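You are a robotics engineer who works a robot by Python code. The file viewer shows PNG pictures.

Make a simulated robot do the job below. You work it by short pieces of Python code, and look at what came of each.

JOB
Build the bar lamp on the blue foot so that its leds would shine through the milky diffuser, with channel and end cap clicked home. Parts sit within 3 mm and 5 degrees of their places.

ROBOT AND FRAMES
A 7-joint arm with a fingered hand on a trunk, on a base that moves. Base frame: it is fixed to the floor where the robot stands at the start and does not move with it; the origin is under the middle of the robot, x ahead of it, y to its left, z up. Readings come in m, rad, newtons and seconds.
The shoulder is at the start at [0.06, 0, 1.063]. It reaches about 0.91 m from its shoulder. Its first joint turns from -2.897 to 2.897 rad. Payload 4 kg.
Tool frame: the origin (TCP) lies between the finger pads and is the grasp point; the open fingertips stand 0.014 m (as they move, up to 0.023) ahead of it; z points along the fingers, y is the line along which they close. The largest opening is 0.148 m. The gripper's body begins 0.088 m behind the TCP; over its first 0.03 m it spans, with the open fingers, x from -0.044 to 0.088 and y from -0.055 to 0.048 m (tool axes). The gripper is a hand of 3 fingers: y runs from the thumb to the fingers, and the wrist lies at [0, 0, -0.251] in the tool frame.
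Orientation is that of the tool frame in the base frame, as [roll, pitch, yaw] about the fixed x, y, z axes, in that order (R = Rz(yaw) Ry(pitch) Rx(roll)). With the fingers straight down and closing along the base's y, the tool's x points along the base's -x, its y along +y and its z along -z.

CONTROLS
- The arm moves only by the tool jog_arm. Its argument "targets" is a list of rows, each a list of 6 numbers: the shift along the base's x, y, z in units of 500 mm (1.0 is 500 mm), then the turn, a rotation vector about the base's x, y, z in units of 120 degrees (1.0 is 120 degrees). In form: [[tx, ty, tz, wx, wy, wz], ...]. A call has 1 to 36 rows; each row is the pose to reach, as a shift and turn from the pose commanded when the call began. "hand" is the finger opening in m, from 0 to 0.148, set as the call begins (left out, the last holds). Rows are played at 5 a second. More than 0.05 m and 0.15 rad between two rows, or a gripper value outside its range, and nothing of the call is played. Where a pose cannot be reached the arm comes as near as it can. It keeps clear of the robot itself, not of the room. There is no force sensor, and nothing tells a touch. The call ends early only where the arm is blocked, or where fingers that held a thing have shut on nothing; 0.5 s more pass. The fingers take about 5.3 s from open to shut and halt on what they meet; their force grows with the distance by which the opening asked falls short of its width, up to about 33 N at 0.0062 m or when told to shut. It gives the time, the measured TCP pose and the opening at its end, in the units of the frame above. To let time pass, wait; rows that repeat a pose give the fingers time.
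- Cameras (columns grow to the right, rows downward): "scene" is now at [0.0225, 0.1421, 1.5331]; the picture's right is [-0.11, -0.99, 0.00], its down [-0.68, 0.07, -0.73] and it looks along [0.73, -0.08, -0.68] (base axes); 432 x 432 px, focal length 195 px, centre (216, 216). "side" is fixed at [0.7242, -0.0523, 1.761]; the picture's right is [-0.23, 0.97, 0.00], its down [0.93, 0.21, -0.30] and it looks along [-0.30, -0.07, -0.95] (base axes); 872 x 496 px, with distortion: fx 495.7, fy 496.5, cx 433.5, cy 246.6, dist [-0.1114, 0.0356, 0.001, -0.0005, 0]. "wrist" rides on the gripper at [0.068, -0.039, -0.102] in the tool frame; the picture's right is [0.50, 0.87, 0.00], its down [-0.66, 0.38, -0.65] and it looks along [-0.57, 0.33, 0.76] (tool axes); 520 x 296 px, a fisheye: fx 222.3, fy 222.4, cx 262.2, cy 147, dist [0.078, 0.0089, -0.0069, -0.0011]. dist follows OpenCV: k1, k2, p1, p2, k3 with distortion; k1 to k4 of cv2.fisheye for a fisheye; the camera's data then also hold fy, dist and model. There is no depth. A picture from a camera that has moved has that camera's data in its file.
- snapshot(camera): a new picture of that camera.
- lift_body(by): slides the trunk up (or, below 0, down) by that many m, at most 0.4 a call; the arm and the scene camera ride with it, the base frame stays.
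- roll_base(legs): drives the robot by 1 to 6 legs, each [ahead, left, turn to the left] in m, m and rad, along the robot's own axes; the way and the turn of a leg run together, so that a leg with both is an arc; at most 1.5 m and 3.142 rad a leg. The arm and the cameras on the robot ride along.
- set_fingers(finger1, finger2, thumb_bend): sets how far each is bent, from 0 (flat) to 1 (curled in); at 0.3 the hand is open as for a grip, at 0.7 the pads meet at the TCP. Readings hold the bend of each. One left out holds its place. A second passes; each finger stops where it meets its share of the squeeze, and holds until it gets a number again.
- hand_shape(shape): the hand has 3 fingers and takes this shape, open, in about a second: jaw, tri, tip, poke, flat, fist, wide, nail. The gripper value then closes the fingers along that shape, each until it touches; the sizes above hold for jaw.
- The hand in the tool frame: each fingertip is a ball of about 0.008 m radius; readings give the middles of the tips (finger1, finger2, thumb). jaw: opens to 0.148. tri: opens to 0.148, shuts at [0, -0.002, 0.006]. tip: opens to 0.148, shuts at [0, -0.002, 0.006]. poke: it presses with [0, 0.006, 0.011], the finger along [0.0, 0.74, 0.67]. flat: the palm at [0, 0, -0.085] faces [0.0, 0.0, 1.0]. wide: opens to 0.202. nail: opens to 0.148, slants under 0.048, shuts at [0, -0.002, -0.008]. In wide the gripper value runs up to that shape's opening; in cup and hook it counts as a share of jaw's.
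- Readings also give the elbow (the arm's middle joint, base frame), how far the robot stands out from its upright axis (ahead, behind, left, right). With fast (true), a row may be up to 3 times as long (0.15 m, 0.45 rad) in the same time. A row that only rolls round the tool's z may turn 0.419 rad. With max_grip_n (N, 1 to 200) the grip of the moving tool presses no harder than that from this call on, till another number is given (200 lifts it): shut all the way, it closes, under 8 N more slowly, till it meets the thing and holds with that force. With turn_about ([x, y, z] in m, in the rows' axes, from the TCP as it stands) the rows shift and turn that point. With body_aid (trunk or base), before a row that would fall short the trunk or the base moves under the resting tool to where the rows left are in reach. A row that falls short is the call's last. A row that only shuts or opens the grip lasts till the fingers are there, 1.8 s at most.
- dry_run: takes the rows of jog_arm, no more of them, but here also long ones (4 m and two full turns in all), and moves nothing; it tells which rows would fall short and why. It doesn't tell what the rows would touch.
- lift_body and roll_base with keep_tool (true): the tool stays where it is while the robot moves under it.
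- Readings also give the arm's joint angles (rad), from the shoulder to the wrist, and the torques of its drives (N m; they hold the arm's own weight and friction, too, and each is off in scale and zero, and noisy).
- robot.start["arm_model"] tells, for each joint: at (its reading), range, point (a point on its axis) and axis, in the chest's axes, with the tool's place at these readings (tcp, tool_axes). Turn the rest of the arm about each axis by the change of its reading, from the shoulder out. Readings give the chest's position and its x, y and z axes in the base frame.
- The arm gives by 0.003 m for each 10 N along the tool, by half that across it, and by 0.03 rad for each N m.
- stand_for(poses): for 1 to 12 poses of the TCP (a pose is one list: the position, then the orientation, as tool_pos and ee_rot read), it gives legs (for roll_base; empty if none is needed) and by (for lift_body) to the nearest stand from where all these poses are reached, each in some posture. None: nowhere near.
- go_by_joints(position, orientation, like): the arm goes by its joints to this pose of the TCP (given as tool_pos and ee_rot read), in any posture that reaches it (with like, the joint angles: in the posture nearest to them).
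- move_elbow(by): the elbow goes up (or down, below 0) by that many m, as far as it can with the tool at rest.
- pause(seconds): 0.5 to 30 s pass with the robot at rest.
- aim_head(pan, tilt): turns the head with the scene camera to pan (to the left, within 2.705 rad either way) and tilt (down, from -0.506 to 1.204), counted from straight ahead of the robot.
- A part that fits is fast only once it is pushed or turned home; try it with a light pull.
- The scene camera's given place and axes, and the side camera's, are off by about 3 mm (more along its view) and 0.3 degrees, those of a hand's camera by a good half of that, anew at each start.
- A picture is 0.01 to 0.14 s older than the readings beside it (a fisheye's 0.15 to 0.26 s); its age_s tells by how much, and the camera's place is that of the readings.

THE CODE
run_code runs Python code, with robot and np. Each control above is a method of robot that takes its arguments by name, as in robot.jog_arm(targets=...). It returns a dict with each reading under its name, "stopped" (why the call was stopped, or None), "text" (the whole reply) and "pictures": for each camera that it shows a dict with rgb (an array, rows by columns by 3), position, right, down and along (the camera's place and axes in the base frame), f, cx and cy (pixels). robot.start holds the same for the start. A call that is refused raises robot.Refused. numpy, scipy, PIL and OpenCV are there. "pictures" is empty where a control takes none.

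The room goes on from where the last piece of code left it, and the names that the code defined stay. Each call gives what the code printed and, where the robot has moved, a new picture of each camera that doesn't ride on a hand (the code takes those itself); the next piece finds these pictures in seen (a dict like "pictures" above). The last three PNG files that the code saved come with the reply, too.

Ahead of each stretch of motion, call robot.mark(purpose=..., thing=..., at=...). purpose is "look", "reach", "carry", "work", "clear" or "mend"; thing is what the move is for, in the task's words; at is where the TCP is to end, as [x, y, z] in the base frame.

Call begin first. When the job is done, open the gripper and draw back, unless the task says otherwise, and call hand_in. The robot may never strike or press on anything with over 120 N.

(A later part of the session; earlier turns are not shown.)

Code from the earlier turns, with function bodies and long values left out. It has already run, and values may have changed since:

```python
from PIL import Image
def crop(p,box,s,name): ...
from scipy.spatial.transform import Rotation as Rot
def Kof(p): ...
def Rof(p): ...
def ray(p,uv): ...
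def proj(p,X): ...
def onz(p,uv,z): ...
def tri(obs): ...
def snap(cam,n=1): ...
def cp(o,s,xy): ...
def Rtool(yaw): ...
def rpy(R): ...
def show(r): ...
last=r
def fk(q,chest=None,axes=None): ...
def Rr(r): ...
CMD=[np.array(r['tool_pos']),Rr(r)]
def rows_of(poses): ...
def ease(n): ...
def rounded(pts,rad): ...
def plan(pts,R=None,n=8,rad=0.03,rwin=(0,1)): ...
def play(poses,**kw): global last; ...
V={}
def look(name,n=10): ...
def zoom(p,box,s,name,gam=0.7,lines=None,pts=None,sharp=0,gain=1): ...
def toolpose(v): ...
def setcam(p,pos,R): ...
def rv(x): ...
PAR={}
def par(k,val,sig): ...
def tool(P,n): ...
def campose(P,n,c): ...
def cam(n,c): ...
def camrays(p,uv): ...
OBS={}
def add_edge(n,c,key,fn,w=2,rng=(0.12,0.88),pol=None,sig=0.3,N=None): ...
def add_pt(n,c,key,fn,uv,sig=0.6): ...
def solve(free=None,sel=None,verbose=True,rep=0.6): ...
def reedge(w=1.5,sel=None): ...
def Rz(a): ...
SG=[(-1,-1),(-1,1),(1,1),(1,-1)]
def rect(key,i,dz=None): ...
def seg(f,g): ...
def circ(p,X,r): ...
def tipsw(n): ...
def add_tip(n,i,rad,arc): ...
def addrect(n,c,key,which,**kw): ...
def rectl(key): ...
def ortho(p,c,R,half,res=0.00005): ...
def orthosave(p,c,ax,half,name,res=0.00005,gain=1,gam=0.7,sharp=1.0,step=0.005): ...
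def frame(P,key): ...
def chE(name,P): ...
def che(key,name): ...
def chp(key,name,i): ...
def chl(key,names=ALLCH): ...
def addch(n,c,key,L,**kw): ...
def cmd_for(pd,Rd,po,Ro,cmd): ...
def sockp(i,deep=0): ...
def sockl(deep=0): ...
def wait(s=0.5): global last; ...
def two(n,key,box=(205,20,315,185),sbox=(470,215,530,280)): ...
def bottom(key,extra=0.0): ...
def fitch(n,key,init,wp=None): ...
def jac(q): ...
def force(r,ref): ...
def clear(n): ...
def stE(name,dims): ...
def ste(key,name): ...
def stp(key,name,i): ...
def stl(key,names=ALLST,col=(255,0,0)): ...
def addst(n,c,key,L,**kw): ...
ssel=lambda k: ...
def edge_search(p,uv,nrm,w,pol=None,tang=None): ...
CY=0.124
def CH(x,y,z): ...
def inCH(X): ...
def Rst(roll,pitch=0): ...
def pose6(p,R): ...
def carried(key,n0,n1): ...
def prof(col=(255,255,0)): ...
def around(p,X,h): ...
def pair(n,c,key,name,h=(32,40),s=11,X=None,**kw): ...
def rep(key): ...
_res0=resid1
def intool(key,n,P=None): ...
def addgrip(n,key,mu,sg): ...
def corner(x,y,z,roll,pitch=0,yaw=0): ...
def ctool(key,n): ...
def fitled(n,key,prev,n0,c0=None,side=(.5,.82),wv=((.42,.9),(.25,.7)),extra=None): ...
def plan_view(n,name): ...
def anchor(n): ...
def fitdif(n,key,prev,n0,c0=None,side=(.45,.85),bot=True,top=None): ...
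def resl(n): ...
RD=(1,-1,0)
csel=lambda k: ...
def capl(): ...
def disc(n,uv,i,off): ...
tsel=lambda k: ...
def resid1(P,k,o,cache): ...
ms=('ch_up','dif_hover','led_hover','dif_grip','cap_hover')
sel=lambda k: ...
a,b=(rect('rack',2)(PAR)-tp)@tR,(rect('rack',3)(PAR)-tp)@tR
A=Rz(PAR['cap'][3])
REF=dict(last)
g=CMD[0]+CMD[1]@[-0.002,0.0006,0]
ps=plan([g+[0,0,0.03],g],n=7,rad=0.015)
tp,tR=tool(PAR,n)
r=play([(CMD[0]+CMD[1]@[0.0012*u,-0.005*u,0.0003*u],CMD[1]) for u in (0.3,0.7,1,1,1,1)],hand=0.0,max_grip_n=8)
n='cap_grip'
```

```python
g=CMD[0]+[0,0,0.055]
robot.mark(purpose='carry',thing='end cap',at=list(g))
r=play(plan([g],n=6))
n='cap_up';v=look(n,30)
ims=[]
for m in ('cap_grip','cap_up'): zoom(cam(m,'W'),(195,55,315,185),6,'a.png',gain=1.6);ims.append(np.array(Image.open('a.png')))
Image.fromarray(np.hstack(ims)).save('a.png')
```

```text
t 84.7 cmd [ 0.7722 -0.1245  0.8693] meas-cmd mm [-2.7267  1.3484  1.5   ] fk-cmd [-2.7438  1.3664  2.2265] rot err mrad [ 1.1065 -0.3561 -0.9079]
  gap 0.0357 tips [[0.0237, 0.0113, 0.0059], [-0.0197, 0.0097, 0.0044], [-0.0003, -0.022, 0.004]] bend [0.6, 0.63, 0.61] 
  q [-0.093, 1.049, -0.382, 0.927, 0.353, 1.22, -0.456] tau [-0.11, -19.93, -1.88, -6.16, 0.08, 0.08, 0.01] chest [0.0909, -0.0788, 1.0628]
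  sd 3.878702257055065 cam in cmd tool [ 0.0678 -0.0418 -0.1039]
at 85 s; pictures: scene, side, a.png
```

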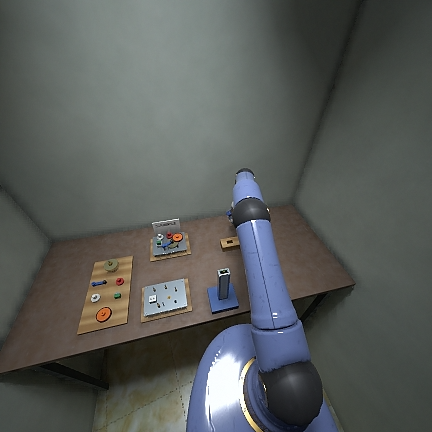

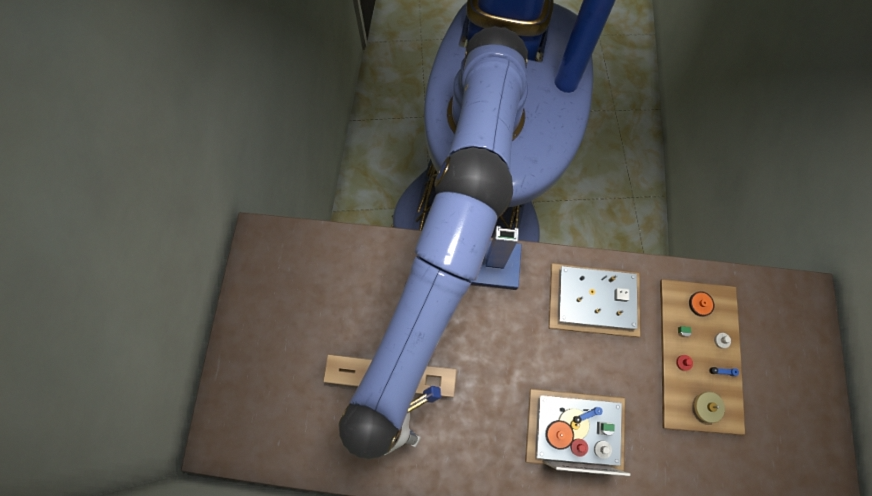

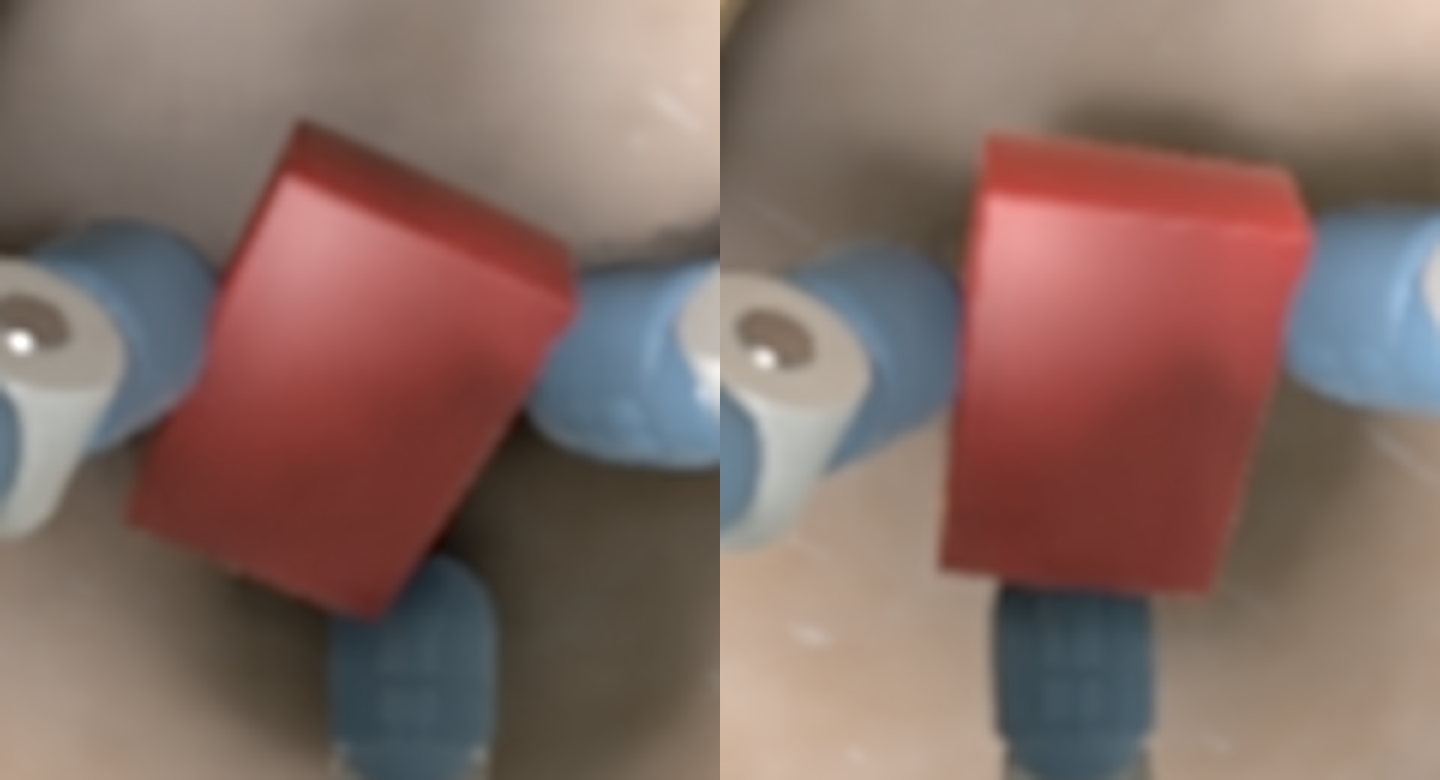

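```python
wait(0.6);n='cap_up2';v=look(n,30)
par('capd',[0.0295,0.0433,0.0105],[.0003,.0003,.0006])
def cpc(key,i,lo=0):
    def f(P):
        p,R=frame(P,key);d=P['capd'];return p+R@[SG[i%4][0]*d[0]/2,SG[i%4][1]*d[1]/2,-d[2]*lo]
    return f
def cpl(key): return [np.array([cpc(key,i)(PAR) for i in range(5)]),(np.array([cpc(key,i,1)(PAR) for i in range(5)]),(0,255,255))]
def capinit(n,key,pts,o,s,init):
    tool(PAR,n);par(key,init,[.01]*3+[.2,.2,.5])
    for (i,lo),q in pts.items(): add_pt(n,'W','p%d%d'%(i,lo),cpc(key,i,lo),cp(o,s,q),1)
    solve([key],lambda k:k[0]==n and k[2][0]=='p',verbose=False)
    for k in [k for k in OBS if k[0]==n and k[2][0]=='p']: OBS.pop(k)
def capedges(n,key,w=2):
    E=lambda nm,a,b,**kw:add_edge(n,'W',key+nm,seg(cpc(key,*a),cpc(key,*b)),w=w,**kw)
    E('_e0',(0,0),(1,0),pol=RD,rng=(.05,.9));E('_e2',(2,0),(3,0),pol=RD,rng=(.08,.95));E('_e3',(3,0),(0,0),pol=RD)
    E('_l1',(1,1),(2,1),pol=RD);E('_v2',(2,1),(2,0),pol=RD,rng=(.25,.75),sig=0.5);E('_b_t1',(1,0),(2,0),pol=(1,1,1),sig=0.4)
def capview(n,key,name,box=(195,50,315,185),extra=[],s=6):
    ims=[]
    for L in (None,[(l,(0,255,0)) if not isinstance(l,tuple) else l for l in cpl(key)]+extra): zoom(cam(n,'W'),box,s,name,lines=L,gain=1.5);ims.append(np.array(Image.open(name)))
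    Image.fromarray(np.hstack(ims)).save(name)
def caprep(key,n):
    p,R=intool(key,n);print(key,'in tool mm',(p*1e3).round(2),'up axis',R[:,2].round(4),'yaw',np.degrees(np.arctan2(R[0,0],R[1,0])).round(2))
m='cap_up';capinit(m,'capB',{(0,0):(218,572),(1,0):(264,193),(2,0):(592,232),(3,0):(492,597),(1,1):(264,133),(2,1):(572,170)},(195,55),6,[0.77,-0.122,0.868,0,0,0.6])
capedges(m,'capB');solve(['capB'],lambda k:k[0]==m);caprep('capB',m);resl(m)
tool(PAR,n);par('capC',PAR['capB'],[.01]*3+[.2,.2,.5]);capedges(n,'capC',3.5);solve(['capC'],lambda k:k[0]==n,verbose=False);capedges(n,'capC');solve(['capC'],lambda k:k[0]==n);caprep('capC',n);resl(n)
capview(n,'capC','a.png')
```

```text
t 85.3 gap 0.0352 [0.6, 0.63, 0.61] [[0.0237, 0.0113, 0.0059], [-0.0196, 0.0101, 0.0052], [-0.0001, -0.0231, 0.0056]] [-0.27, -20.32, -1.93, -5.9, 0.05, 0.0, 0.0] [0.7694, -0.1231, 0.8705] [3.141, -0.003, 1.794]
  sd 3.803889887415629 cam in cmd tool [ 0.0679 -0.0418 -0.1037]
capB [ 765.97 -119.98  869.47  -64.7   102.32  581.12] +- [ 0.21  0.24  0.54 11.92 20.37  6.52]
  big ('cap_up', 'W', 'capB_e3') 23 -0.25 0.62
  big ('cap_up', 'W', 'capB_l1') 24 -1.02 0.4
  big ('cap_up', 'W', 'capB_v2') 3 0.69 0.19
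  big ('cap_up', 'W', 'capB_b_t1') 24 0.58 0.2
cost 48.981037207095255 6
capB in tool mm [ 4.89 -2.64  1.37] up axis [ 0.042   0.1139 -0.9926] yaw 20.49
[('W', 'capB_e0', 0.33), ('W', 'capB_e2', 0.15), ('W', 'capB_e3', -0.25), ('W', 'capB_l1', -1.02), ('W', 'capB_v2', 0.69), ('W', 'capB_b_t1', 0.58)]
capC [ 766.6  -119.19  868.85  -69.07  127.98  634.55] +- [ 0.22  0.25  0.56 12.58 20.64  6.56]
  big ('cap_up2', 'W', 'capC_e3') 23 -0.28 0.68
  big ('cap_up2', 'W', 'capC_l1') 24 -1.07 0.36
  big ('cap_up2', 'W', 'capC_v2') 3 0.6 0.19
  big ('cap_up2', 'W', 'capC_b_t1') 24 0.68 0.21
cost 53.544701162700996 6
capC in tool mm [ 5.35 -1.81  1.71] up axis [ 0.0418  0.1393 -0.9894] yaw 23.62
[('W', 'capC_e0', 0.35), ('W', 'capC_e2', 0.19), ('W', 'capC_e3', -0.28), ('W', 'capC_l1', -1.07), ('W', 'capC_v2', 0.6), ('W', 'capC_b_t1', 0.68)]
at 85 s; pictures: scene, side, a.png
```

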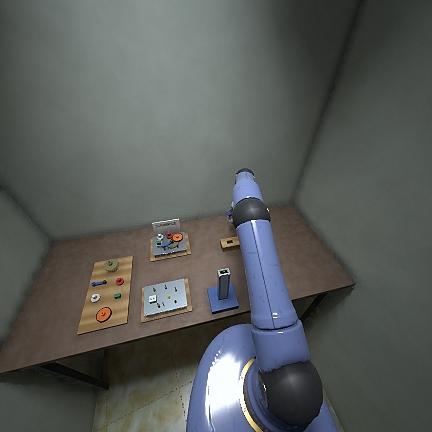

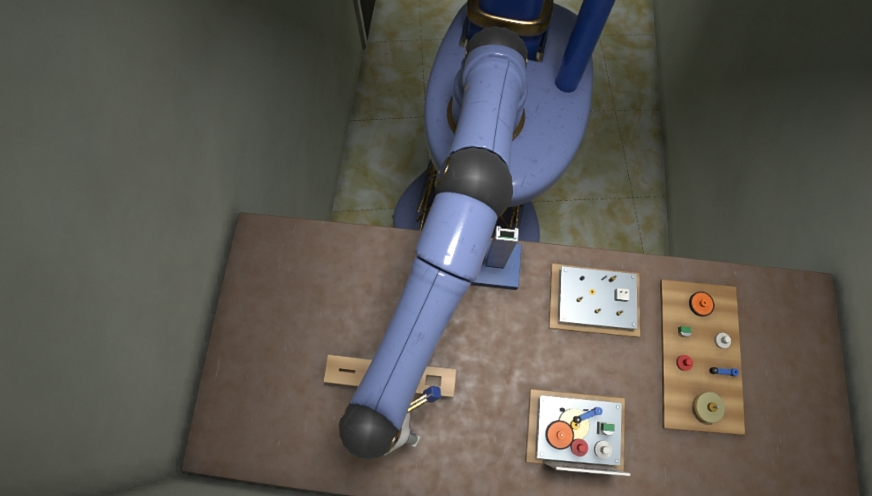

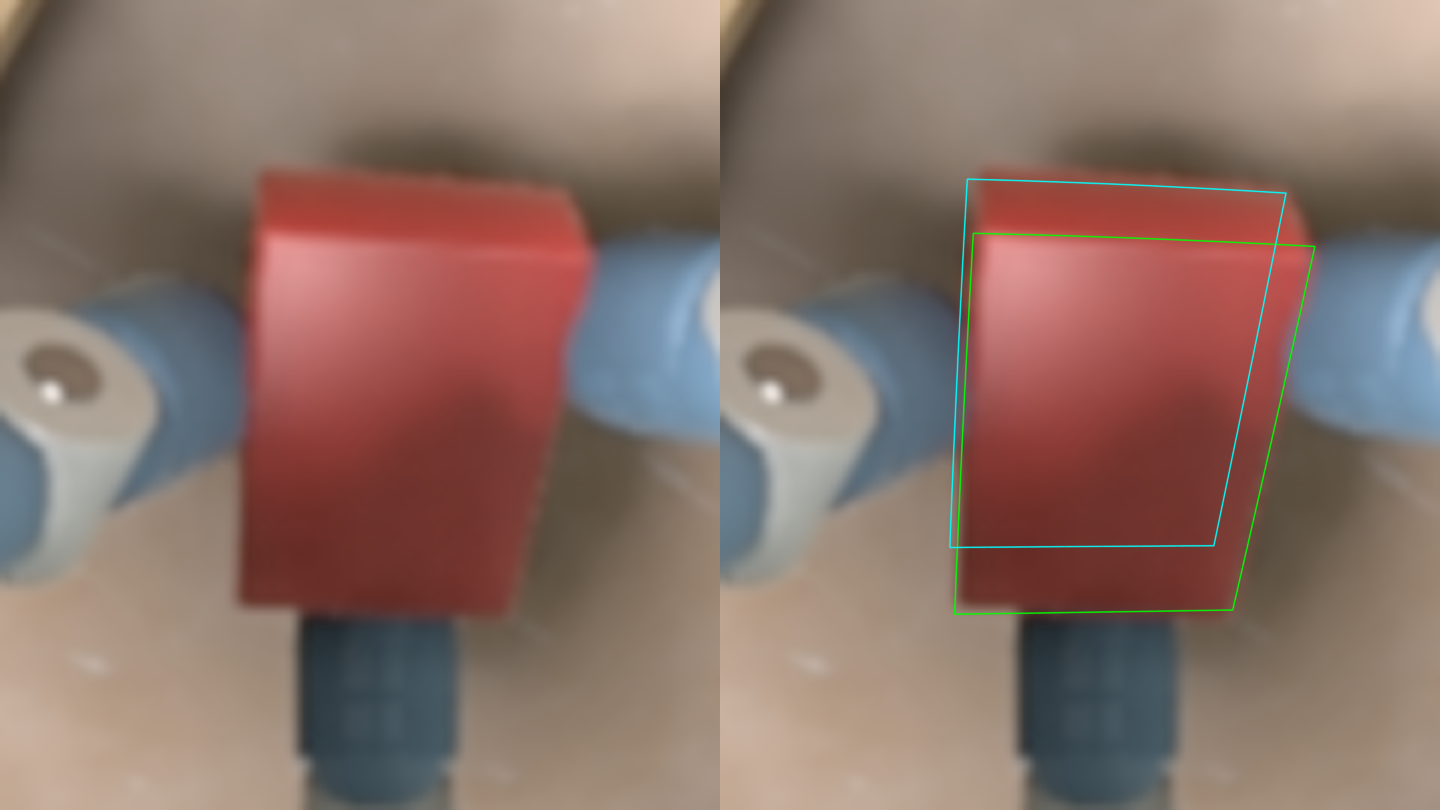

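```python
par('capd',[0.029,0.0425,0.012],[.001,.001,.002]);par('rb',[0,0],[0.3,0.3])
par('capA',[0.7635,-0.1255,0.812,0,0,0.225],[.01,.01,.01,.0005,.0005,.1])
for k in [k for k in OBS if k[2].startswith('cap_')]: OBS.pop(k)
def edgesA(m,c,L,w=2):
    for nm,a,b,kw in L: add_edge(m,c,'capA'+nm,seg(cpc('capA',*a),cpc('capA',*b)),w=w,**kw)
R_=dict(pol=RD);L_=dict(pol=(1,1,1),sig=0.4)
for it in range(2):
    edgesA('start','S',[('_e0',(0,0),(1,0),R_),('_e2',(2,0),(3,0),R_),('_e3',(3,0),(0,0),R_),('_e1',(1,0),(2,0),R_)])
    for m in ('ch_up','dif_hover','dif_grip'): edgesA(m,'W',[('_e2',(2,0),(3,0),R_),('_e3',(3,0),(0,0),R_),('_e0',(0,0),(1,0),R_),('_e1',(1,0),(2,0),R_)],w=1.5)
    for m in ('cap_hover','cap_pre'): edgesA(m,'W',[('_e2',(2,0),(3,0),R_),('_e3',(3,0),(0,0),R_),('_b_t0',(0,0),(1,0),dict(L_,rng=(.5,.95))),('_b_t1',(1,0),(2,0),L_),('_b_l1',(1,1),(2,1),dict(pol=(0,1,1),sig=0.4))],w=1.8)
    for m,key in (('cap_up','capB'),('cap_up2','capC')):
        capedges(m,key,2.5)
    OBS[('cap_pre','G','ontable')]=dict(t='g',fn=lambda P:np.array([(P['capA'][2]-P['capd'][2]-P['table'][0])*1e3]),sig=0.1)
    ms=('ch_up','dif_hover','dif_grip','cap_hover','cap_pre')
    solve(['capA','capB','capC','capd','rb','table']+['t_'+m for m in ms],lambda k:k[0] in ms or k[2].startswith(('cap','tb')),verbose=it==1)
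for m in ('cap_hover','cap_pre','cap_up','cap_up2'): resl(m)
caprep('capB','cap_up');caprep('capC','cap_up2');capview(n,'capC','a.png');capview('cap_pre','capA','b.png',box=(185,45,305,180))
```

```text
capA [ 763.35 -125.56  812.02    0.02   -0.01  219.4 ] +- [0.14 0.13 0.29 0.5  0.5  4.93]
capB [ 765.56 -119.7   870.25  -36.02   42.3   583.46] +- [ 0.22  0.24  0.52 13.27 19.01  6.67]
capC [ 766.18 -118.91  869.73  -37.33   73.3   636.08] +- [ 0.22  0.24  0.54 13.5  18.34  6.59]
capd [28.21 42.26 12.29] +- [0.16 0.21 0.24]
rb [-561.01 -260.41] +- [77.86 92.9 ]
table [799.77] +- [0.23]
t_ch_up [ 0.24 -0.69 -0.07 -0.63 -0.78 -0.19] +- [0.13 0.07 0.16 0.47 0.54 0.59]
t_dif_hover [ 0.42  0.24  0.13  0.3  -0.01  0.22] +- [0.12 0.14 0.31 0.61 0.57 0.67]
t_dif_grip [ 1.81  0.1   0.63  0.08 -0.94 -0.02] +- [0.16 0.21 0.34 0.68 0.68 0.69]
t_cap_hover [ 0.15  0.19 -0.78  0.01  0.07 -0.1 ] +- [0.1  0.19 0.3  0.7  0.7  0.7 ]
t_cap_pre [ 0.43  0.63 -0.25 -0.02 -0.02 -0.03] +- [0.16 0.2  0.3  0.7  0.7  0.7 ]
  big ('dif_hover', 'W', 'rack_e3_0.05') 7 0.13 0.59
cost 168.2197419033508 88
[('W', 'rack_e2_0.25', 0.38), ('W', 'capA_e2', -0.16), ('W', 'capA_e3', -0.0), ('W', 'capA_b_t0', 0.4), ('W', 'capA_b_t1', 0.03), ('W', 'capA_b_l1', 0.07)]
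[('W', 'capA_e2', 0.02), ('W', 'capA_e3', -0.04), ('W', 'capA_b_t0', -0.12), ('W', 'capA_b_t1', 0.3), ('W', 'capA_b_l1', -0.18), ('G', 'ontable', -0.03)]
[('W', 'capB_e0', 0.04), ('W', 'capB_e2', 0.01), ('W', 'capB_e3', -0.01), ('W', 'capB_l1', -0.05), ('W', 'capB_v2', 0.09), ('W', 'capB_b_t1', -0.0)]
[('W', 'capC_e0', 0.06), ('W', 'capC_e2', 0.07), ('W', 'capC_e3', -0.01), ('W', 'capC_l1', -0.04), ('W', 'capC_v2', 0.01), ('W', 'capC_b_t1', 0.02)]
capB in tool mm [ 5.25 -2.97  0.6 ] up axis [ 0.0275  0.0492 -0.9984] yaw 20.61
capC in tool mm [ 5.72 -2.15  0.83] up axis [ 0.0231  0.0794 -0.9966] yaw 23.66
at 85 s; pictures: a.png, b.png
```

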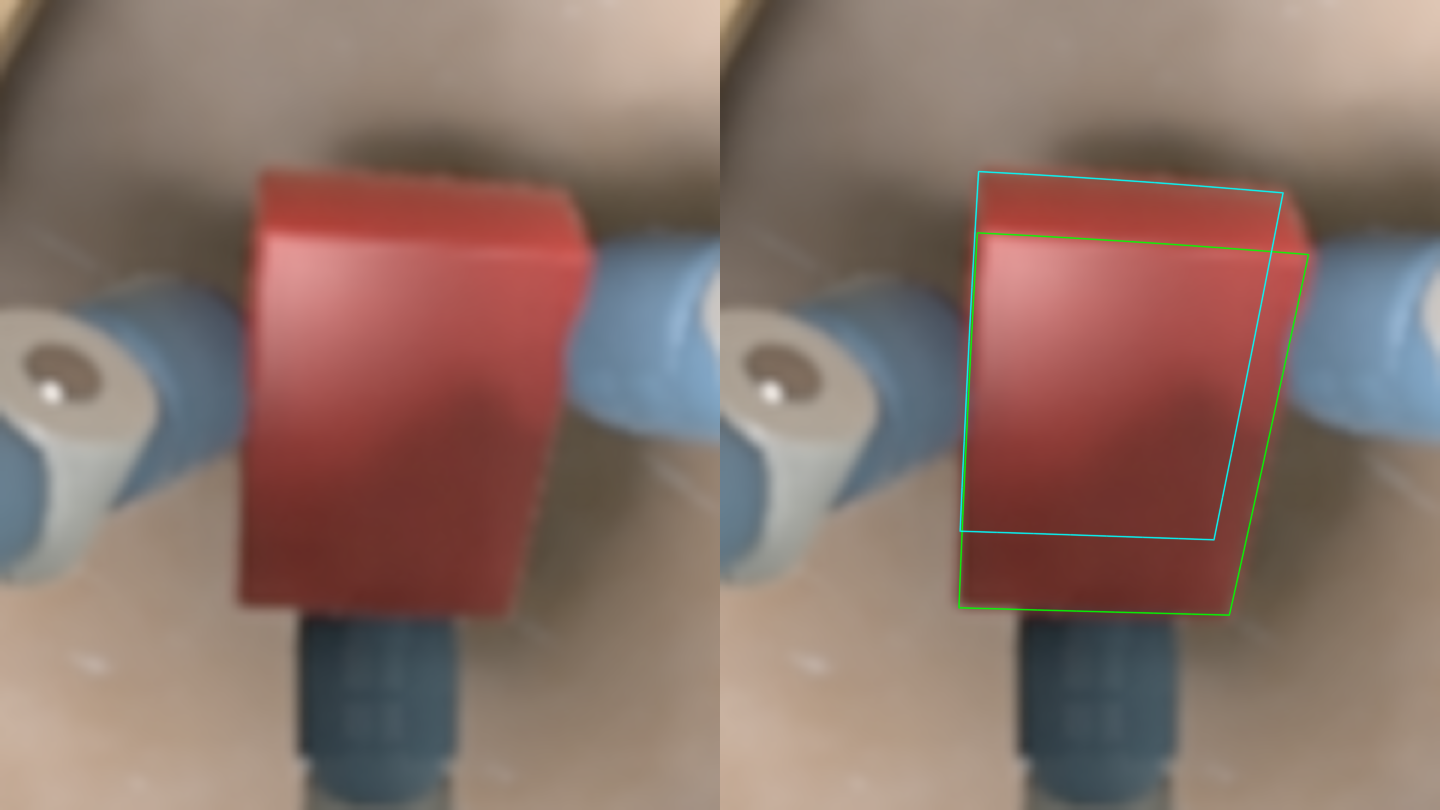

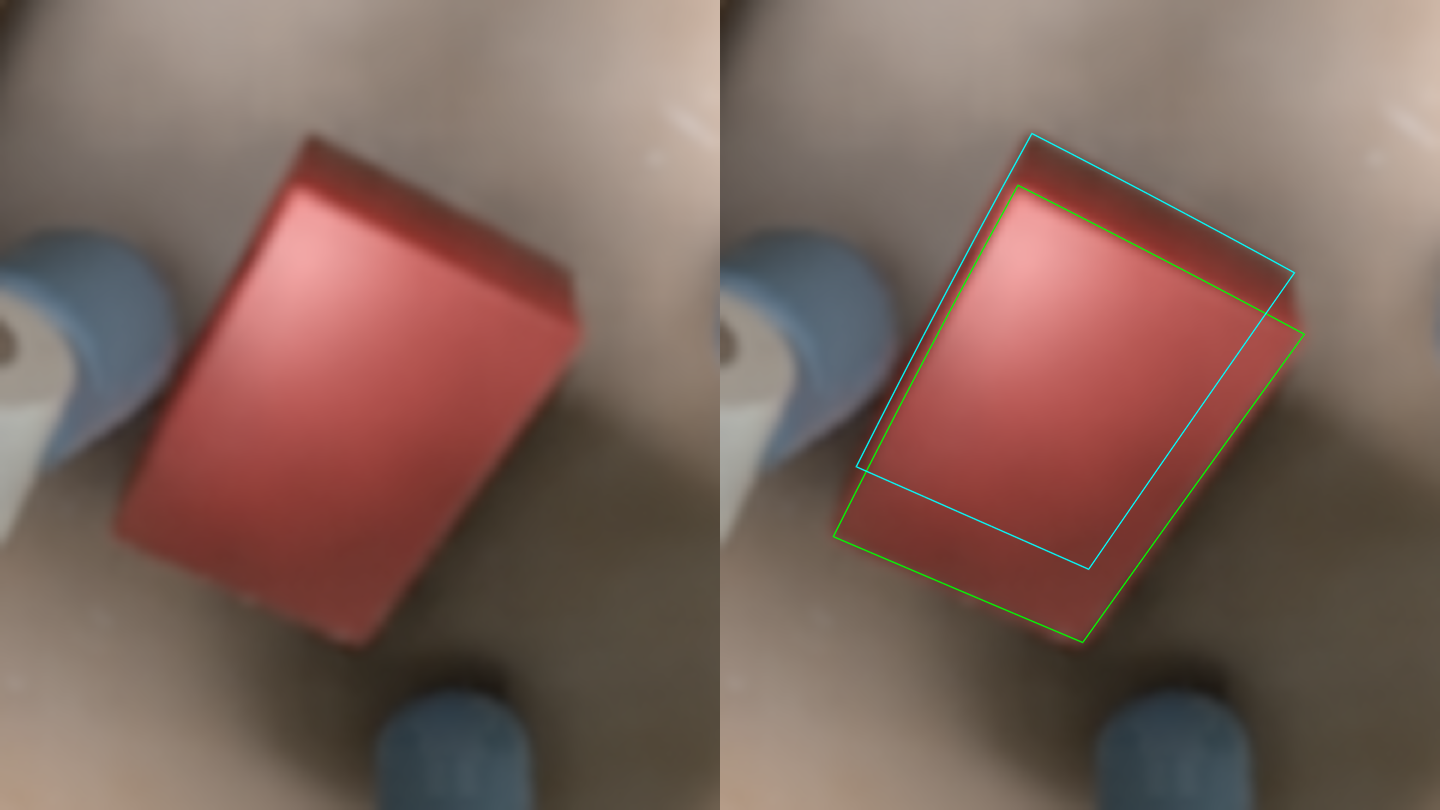

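```python
import inspect
capview('cap_up2','capC','a.png')
zoom(cam('cap_up2','W'),(0,0,520,296),2,'b.png')
zoom(cam('cap_up2','S'),(280,80,600,380),3,'c.png')
caprep('capC','cap_up2')
for h in (0.04,0.0):
    p,R=cmd_for(CH(0,0,12.3+h*1e3),Rz(CY),*frame(PAR,'capC'),V['cap_up2']['cmd'])
    print(p,R,Rot.from_matrix(R@Rtool(0).T).as_rotvec())
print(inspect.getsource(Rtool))
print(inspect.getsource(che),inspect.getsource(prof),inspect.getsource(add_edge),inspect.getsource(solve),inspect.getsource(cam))
```

```text
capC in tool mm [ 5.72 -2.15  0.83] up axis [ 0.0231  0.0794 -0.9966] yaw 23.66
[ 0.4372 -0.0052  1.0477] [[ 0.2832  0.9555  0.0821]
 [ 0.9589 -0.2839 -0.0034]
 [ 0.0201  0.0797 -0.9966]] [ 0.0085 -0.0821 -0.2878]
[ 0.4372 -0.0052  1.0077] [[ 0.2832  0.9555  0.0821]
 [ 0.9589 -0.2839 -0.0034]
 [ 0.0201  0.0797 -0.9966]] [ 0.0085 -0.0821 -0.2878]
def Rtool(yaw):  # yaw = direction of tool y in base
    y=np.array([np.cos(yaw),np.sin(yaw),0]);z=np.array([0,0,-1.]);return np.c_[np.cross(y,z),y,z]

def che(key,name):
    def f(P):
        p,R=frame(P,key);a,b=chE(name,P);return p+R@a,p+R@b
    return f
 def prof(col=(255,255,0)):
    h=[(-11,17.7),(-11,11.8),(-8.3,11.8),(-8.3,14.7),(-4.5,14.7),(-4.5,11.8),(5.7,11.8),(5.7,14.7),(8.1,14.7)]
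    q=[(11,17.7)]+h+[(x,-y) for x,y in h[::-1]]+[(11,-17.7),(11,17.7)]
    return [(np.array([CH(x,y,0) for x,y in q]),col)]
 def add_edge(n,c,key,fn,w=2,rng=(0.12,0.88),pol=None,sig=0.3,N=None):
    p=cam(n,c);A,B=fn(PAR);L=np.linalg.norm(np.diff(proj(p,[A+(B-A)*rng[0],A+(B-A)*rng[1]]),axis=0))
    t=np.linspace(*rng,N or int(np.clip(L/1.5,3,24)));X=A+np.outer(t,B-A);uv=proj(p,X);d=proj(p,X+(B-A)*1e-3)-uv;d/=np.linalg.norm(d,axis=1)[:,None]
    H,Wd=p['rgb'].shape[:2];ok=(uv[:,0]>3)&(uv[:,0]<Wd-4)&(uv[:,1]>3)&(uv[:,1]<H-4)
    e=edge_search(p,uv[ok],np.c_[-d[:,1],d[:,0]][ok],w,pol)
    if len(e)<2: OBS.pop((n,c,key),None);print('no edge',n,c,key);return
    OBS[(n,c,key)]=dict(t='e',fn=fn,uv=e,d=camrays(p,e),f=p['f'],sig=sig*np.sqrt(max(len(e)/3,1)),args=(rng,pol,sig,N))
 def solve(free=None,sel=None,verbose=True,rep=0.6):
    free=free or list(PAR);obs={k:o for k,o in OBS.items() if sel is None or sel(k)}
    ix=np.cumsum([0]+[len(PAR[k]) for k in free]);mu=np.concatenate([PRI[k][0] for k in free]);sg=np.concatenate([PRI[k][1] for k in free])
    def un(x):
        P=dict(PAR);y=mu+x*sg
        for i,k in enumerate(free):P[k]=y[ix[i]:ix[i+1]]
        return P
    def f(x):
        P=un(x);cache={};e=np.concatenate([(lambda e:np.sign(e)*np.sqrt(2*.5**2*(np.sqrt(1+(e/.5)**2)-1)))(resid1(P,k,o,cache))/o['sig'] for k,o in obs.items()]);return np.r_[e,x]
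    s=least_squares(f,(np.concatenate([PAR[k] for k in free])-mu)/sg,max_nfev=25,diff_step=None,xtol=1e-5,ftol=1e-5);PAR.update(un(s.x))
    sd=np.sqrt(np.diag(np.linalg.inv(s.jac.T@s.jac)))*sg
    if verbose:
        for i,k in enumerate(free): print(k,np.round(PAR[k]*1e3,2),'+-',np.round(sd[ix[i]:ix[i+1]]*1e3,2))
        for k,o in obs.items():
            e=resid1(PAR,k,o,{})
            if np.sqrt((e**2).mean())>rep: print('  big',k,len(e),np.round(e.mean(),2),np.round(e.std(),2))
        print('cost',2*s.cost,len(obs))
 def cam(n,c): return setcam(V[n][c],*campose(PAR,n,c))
at 85 s; pictures: a.png, b.png, c.png
```

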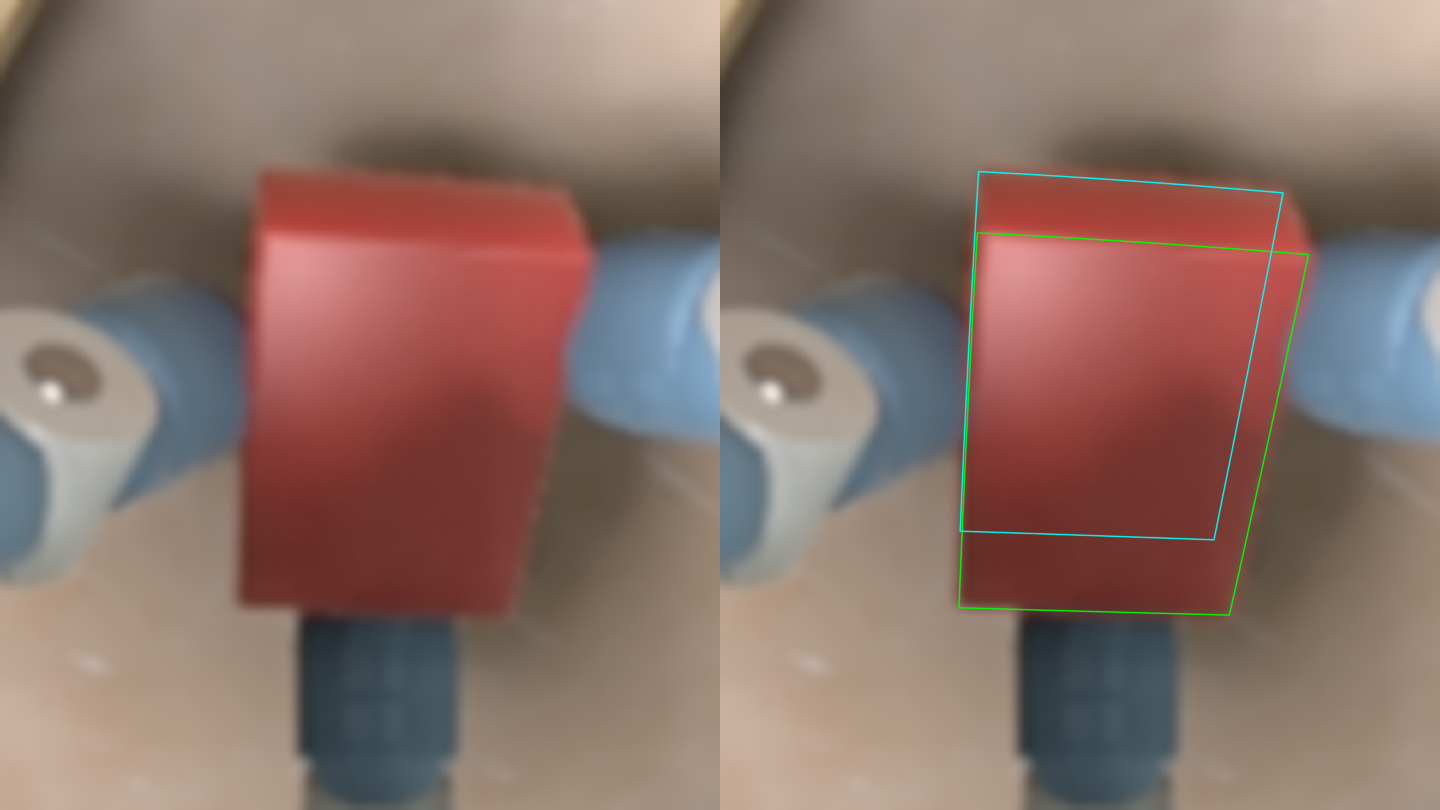

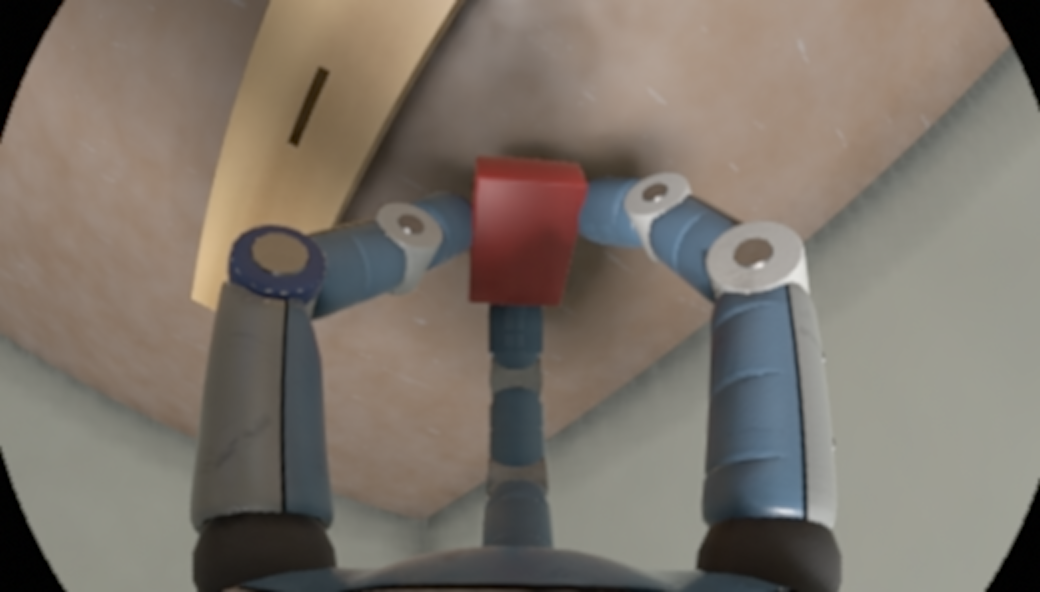

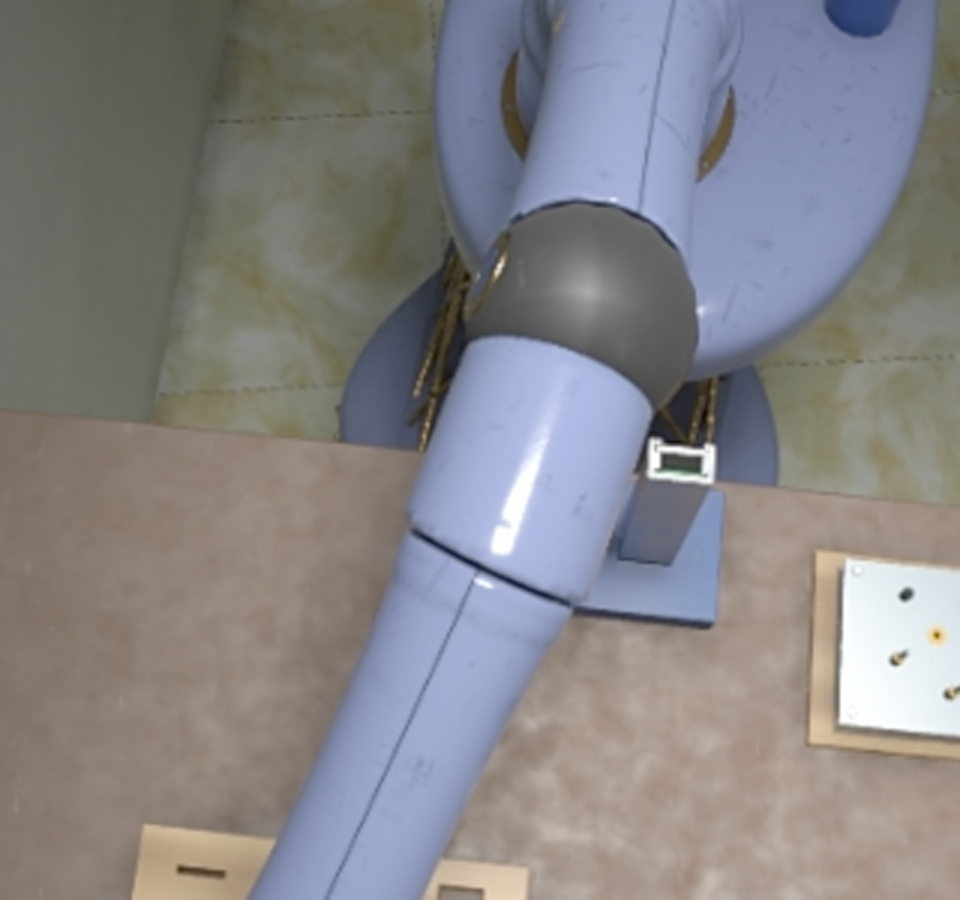

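```python
p,R=cmd_for(CH(0,0,12.3+18),Rz(CY),*frame(PAR,'capC'),V['cap_up2']['cmd'])
# the arm's offset differs between the far pose and the lamp
print(tool(PAR,'cap_up2')[0]-V['cap_up2']['cmd'][0])
p=p+(tool(PAR,'cap_up2')[0]-V['cap_up2']['cmd'][0])-np.array([-1.2,-0.5,0.8])*1e-3
ps=plan([np.array([0.57,-0.052,1.045]),np.r_[p[:2],1.048],p],R,n=17,rad=0.06,rwin=(0.05,0.85))
ps=ps+[ps[-1]]
for a,b in ps: print(a)
d=robot.dry_run(targets=[[float(x) for x in r] for r in rows_of(ps)]);print(d['text'])
print(np.linalg.norm(np.diff([CMD[0]]+[a for a,b in ps],axis=0),axis=1).max())
```

```text
[-0.0027  0.0005  0.0012]
[ 0.7696 -0.1236  0.8716]
[ 0.7618 -0.1208  0.8784]
[ 0.749  -0.1162  0.8894]
[ 0.7318 -0.1101  0.9044]
[ 0.7107 -0.1025  0.9227]
[ 0.6865 -0.0938  0.9438]
[ 0.6598 -0.0842  0.967 ]
[ 0.6318 -0.0742  0.9913]
[ 0.6029 -0.0638  1.0157]
[ 0.5711 -0.0524  1.034 ]
[ 0.538  -0.0406  1.0439]
[ 0.5067 -0.0294  1.0464]
[ 0.4795 -0.0197  1.0467]
[ 0.4574 -0.0118  1.0443]
[ 0.4421 -0.0064  1.0382]
[ 0.4362 -0.0043  1.0297]
[ 0.4357 -0.0041  1.0262]
[ 0.4357 -0.0041  1.0262]
every row is in reach
fingertips at the last pose, as now bent (base frame): [[0.453, 0.016, 1.022], [0.439, -0.026, 1.022], [0.414, 0.002, 1.02]]
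0.03918079811406047
at 85 s; pictures: scene, side
```

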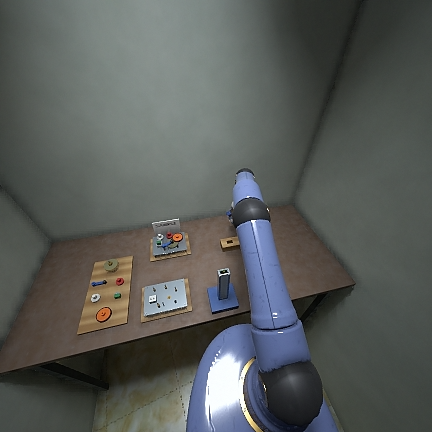

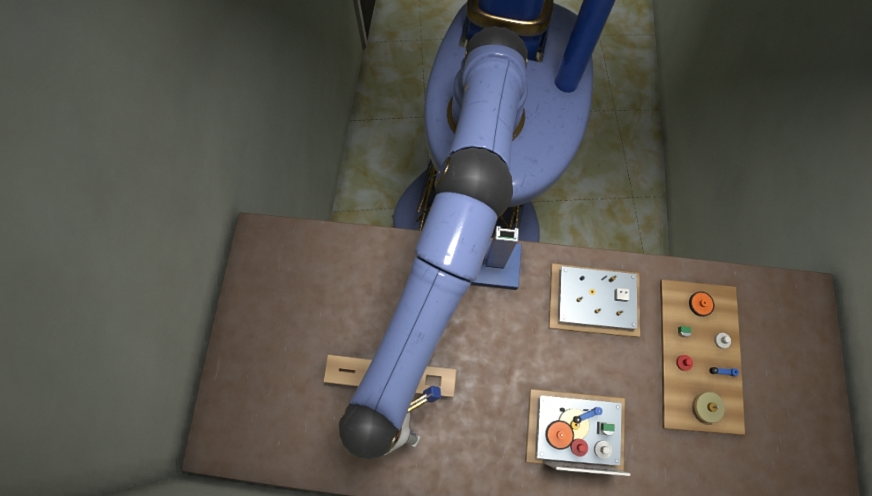

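```python
robot.mark(purpose='carry',thing='end cap',at=[float(x) for x in p])
play(ps,hand=0,max_grip_n=8)
n='cap_hov';look(n);REF=dict(last)
tool(PAR,n);par('capD',carried('capC','cap_up2',n),[.01]*3+[.2,.2,.5])
zoom(cam(n,'W'),(0,0,520,296),2,'b.png')
capview(n,'capD','a.png',box=(195,10,315,185),extra=prof(),s=5)
pair(n,'S',cpl('capD'),'c.png',h=(32,40),s=11)
```

```text
t 89.2 cmd [ 0.4357 -0.0041  1.0262] meas-cmd mm [ 0.2589 -0.161  -0.1709] fk-cmd [-0.4775 -1.6508  0.9498] rot err mrad [-0.3151 -0.756  -0.6461]
  gap 0.035 tips [[0.0197, 0.0132, 0.0052], [-0.0189, 0.0137, 0.0053], [-0.0002, -0.0239, 0.0054]] bend [0.62, 0.62, 0.61] 
  q [-0.763, -0.209, -0.426, 2.264, -0.14, 0.997, 0.703] tau [-0.18, -3.53, 0.49, -6.34, 0.08, -0.07, -0.03] chest [0.0917, -0.0797, 1.0638]
  sd 2.8923153850193324 cam in cmd tool [ 0.0665 -0.0391 -0.1027]
code39:6: RuntimeWarning: invalid value encountered in arccos
  z=R[:,2];ax=np.cross([0,0,1],z);w=ax/(np.linalg.norm(ax)+1e-15)*np.arccos(z[2]);Y=rv(w).T@R;return np.r_[p,w[0],w[1],np.arctan2(Y[1,0],Y[0,0])]
code8:14: RuntimeWarning: invalid value encountered in cast
  cv2.polylines(a,[np.round(f(Q)*16).astype(np.int32)],False,col,1,cv2.LINE_AA,4)
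at 89 s; pictures: scene, side, b.png, a.png, c.png
```

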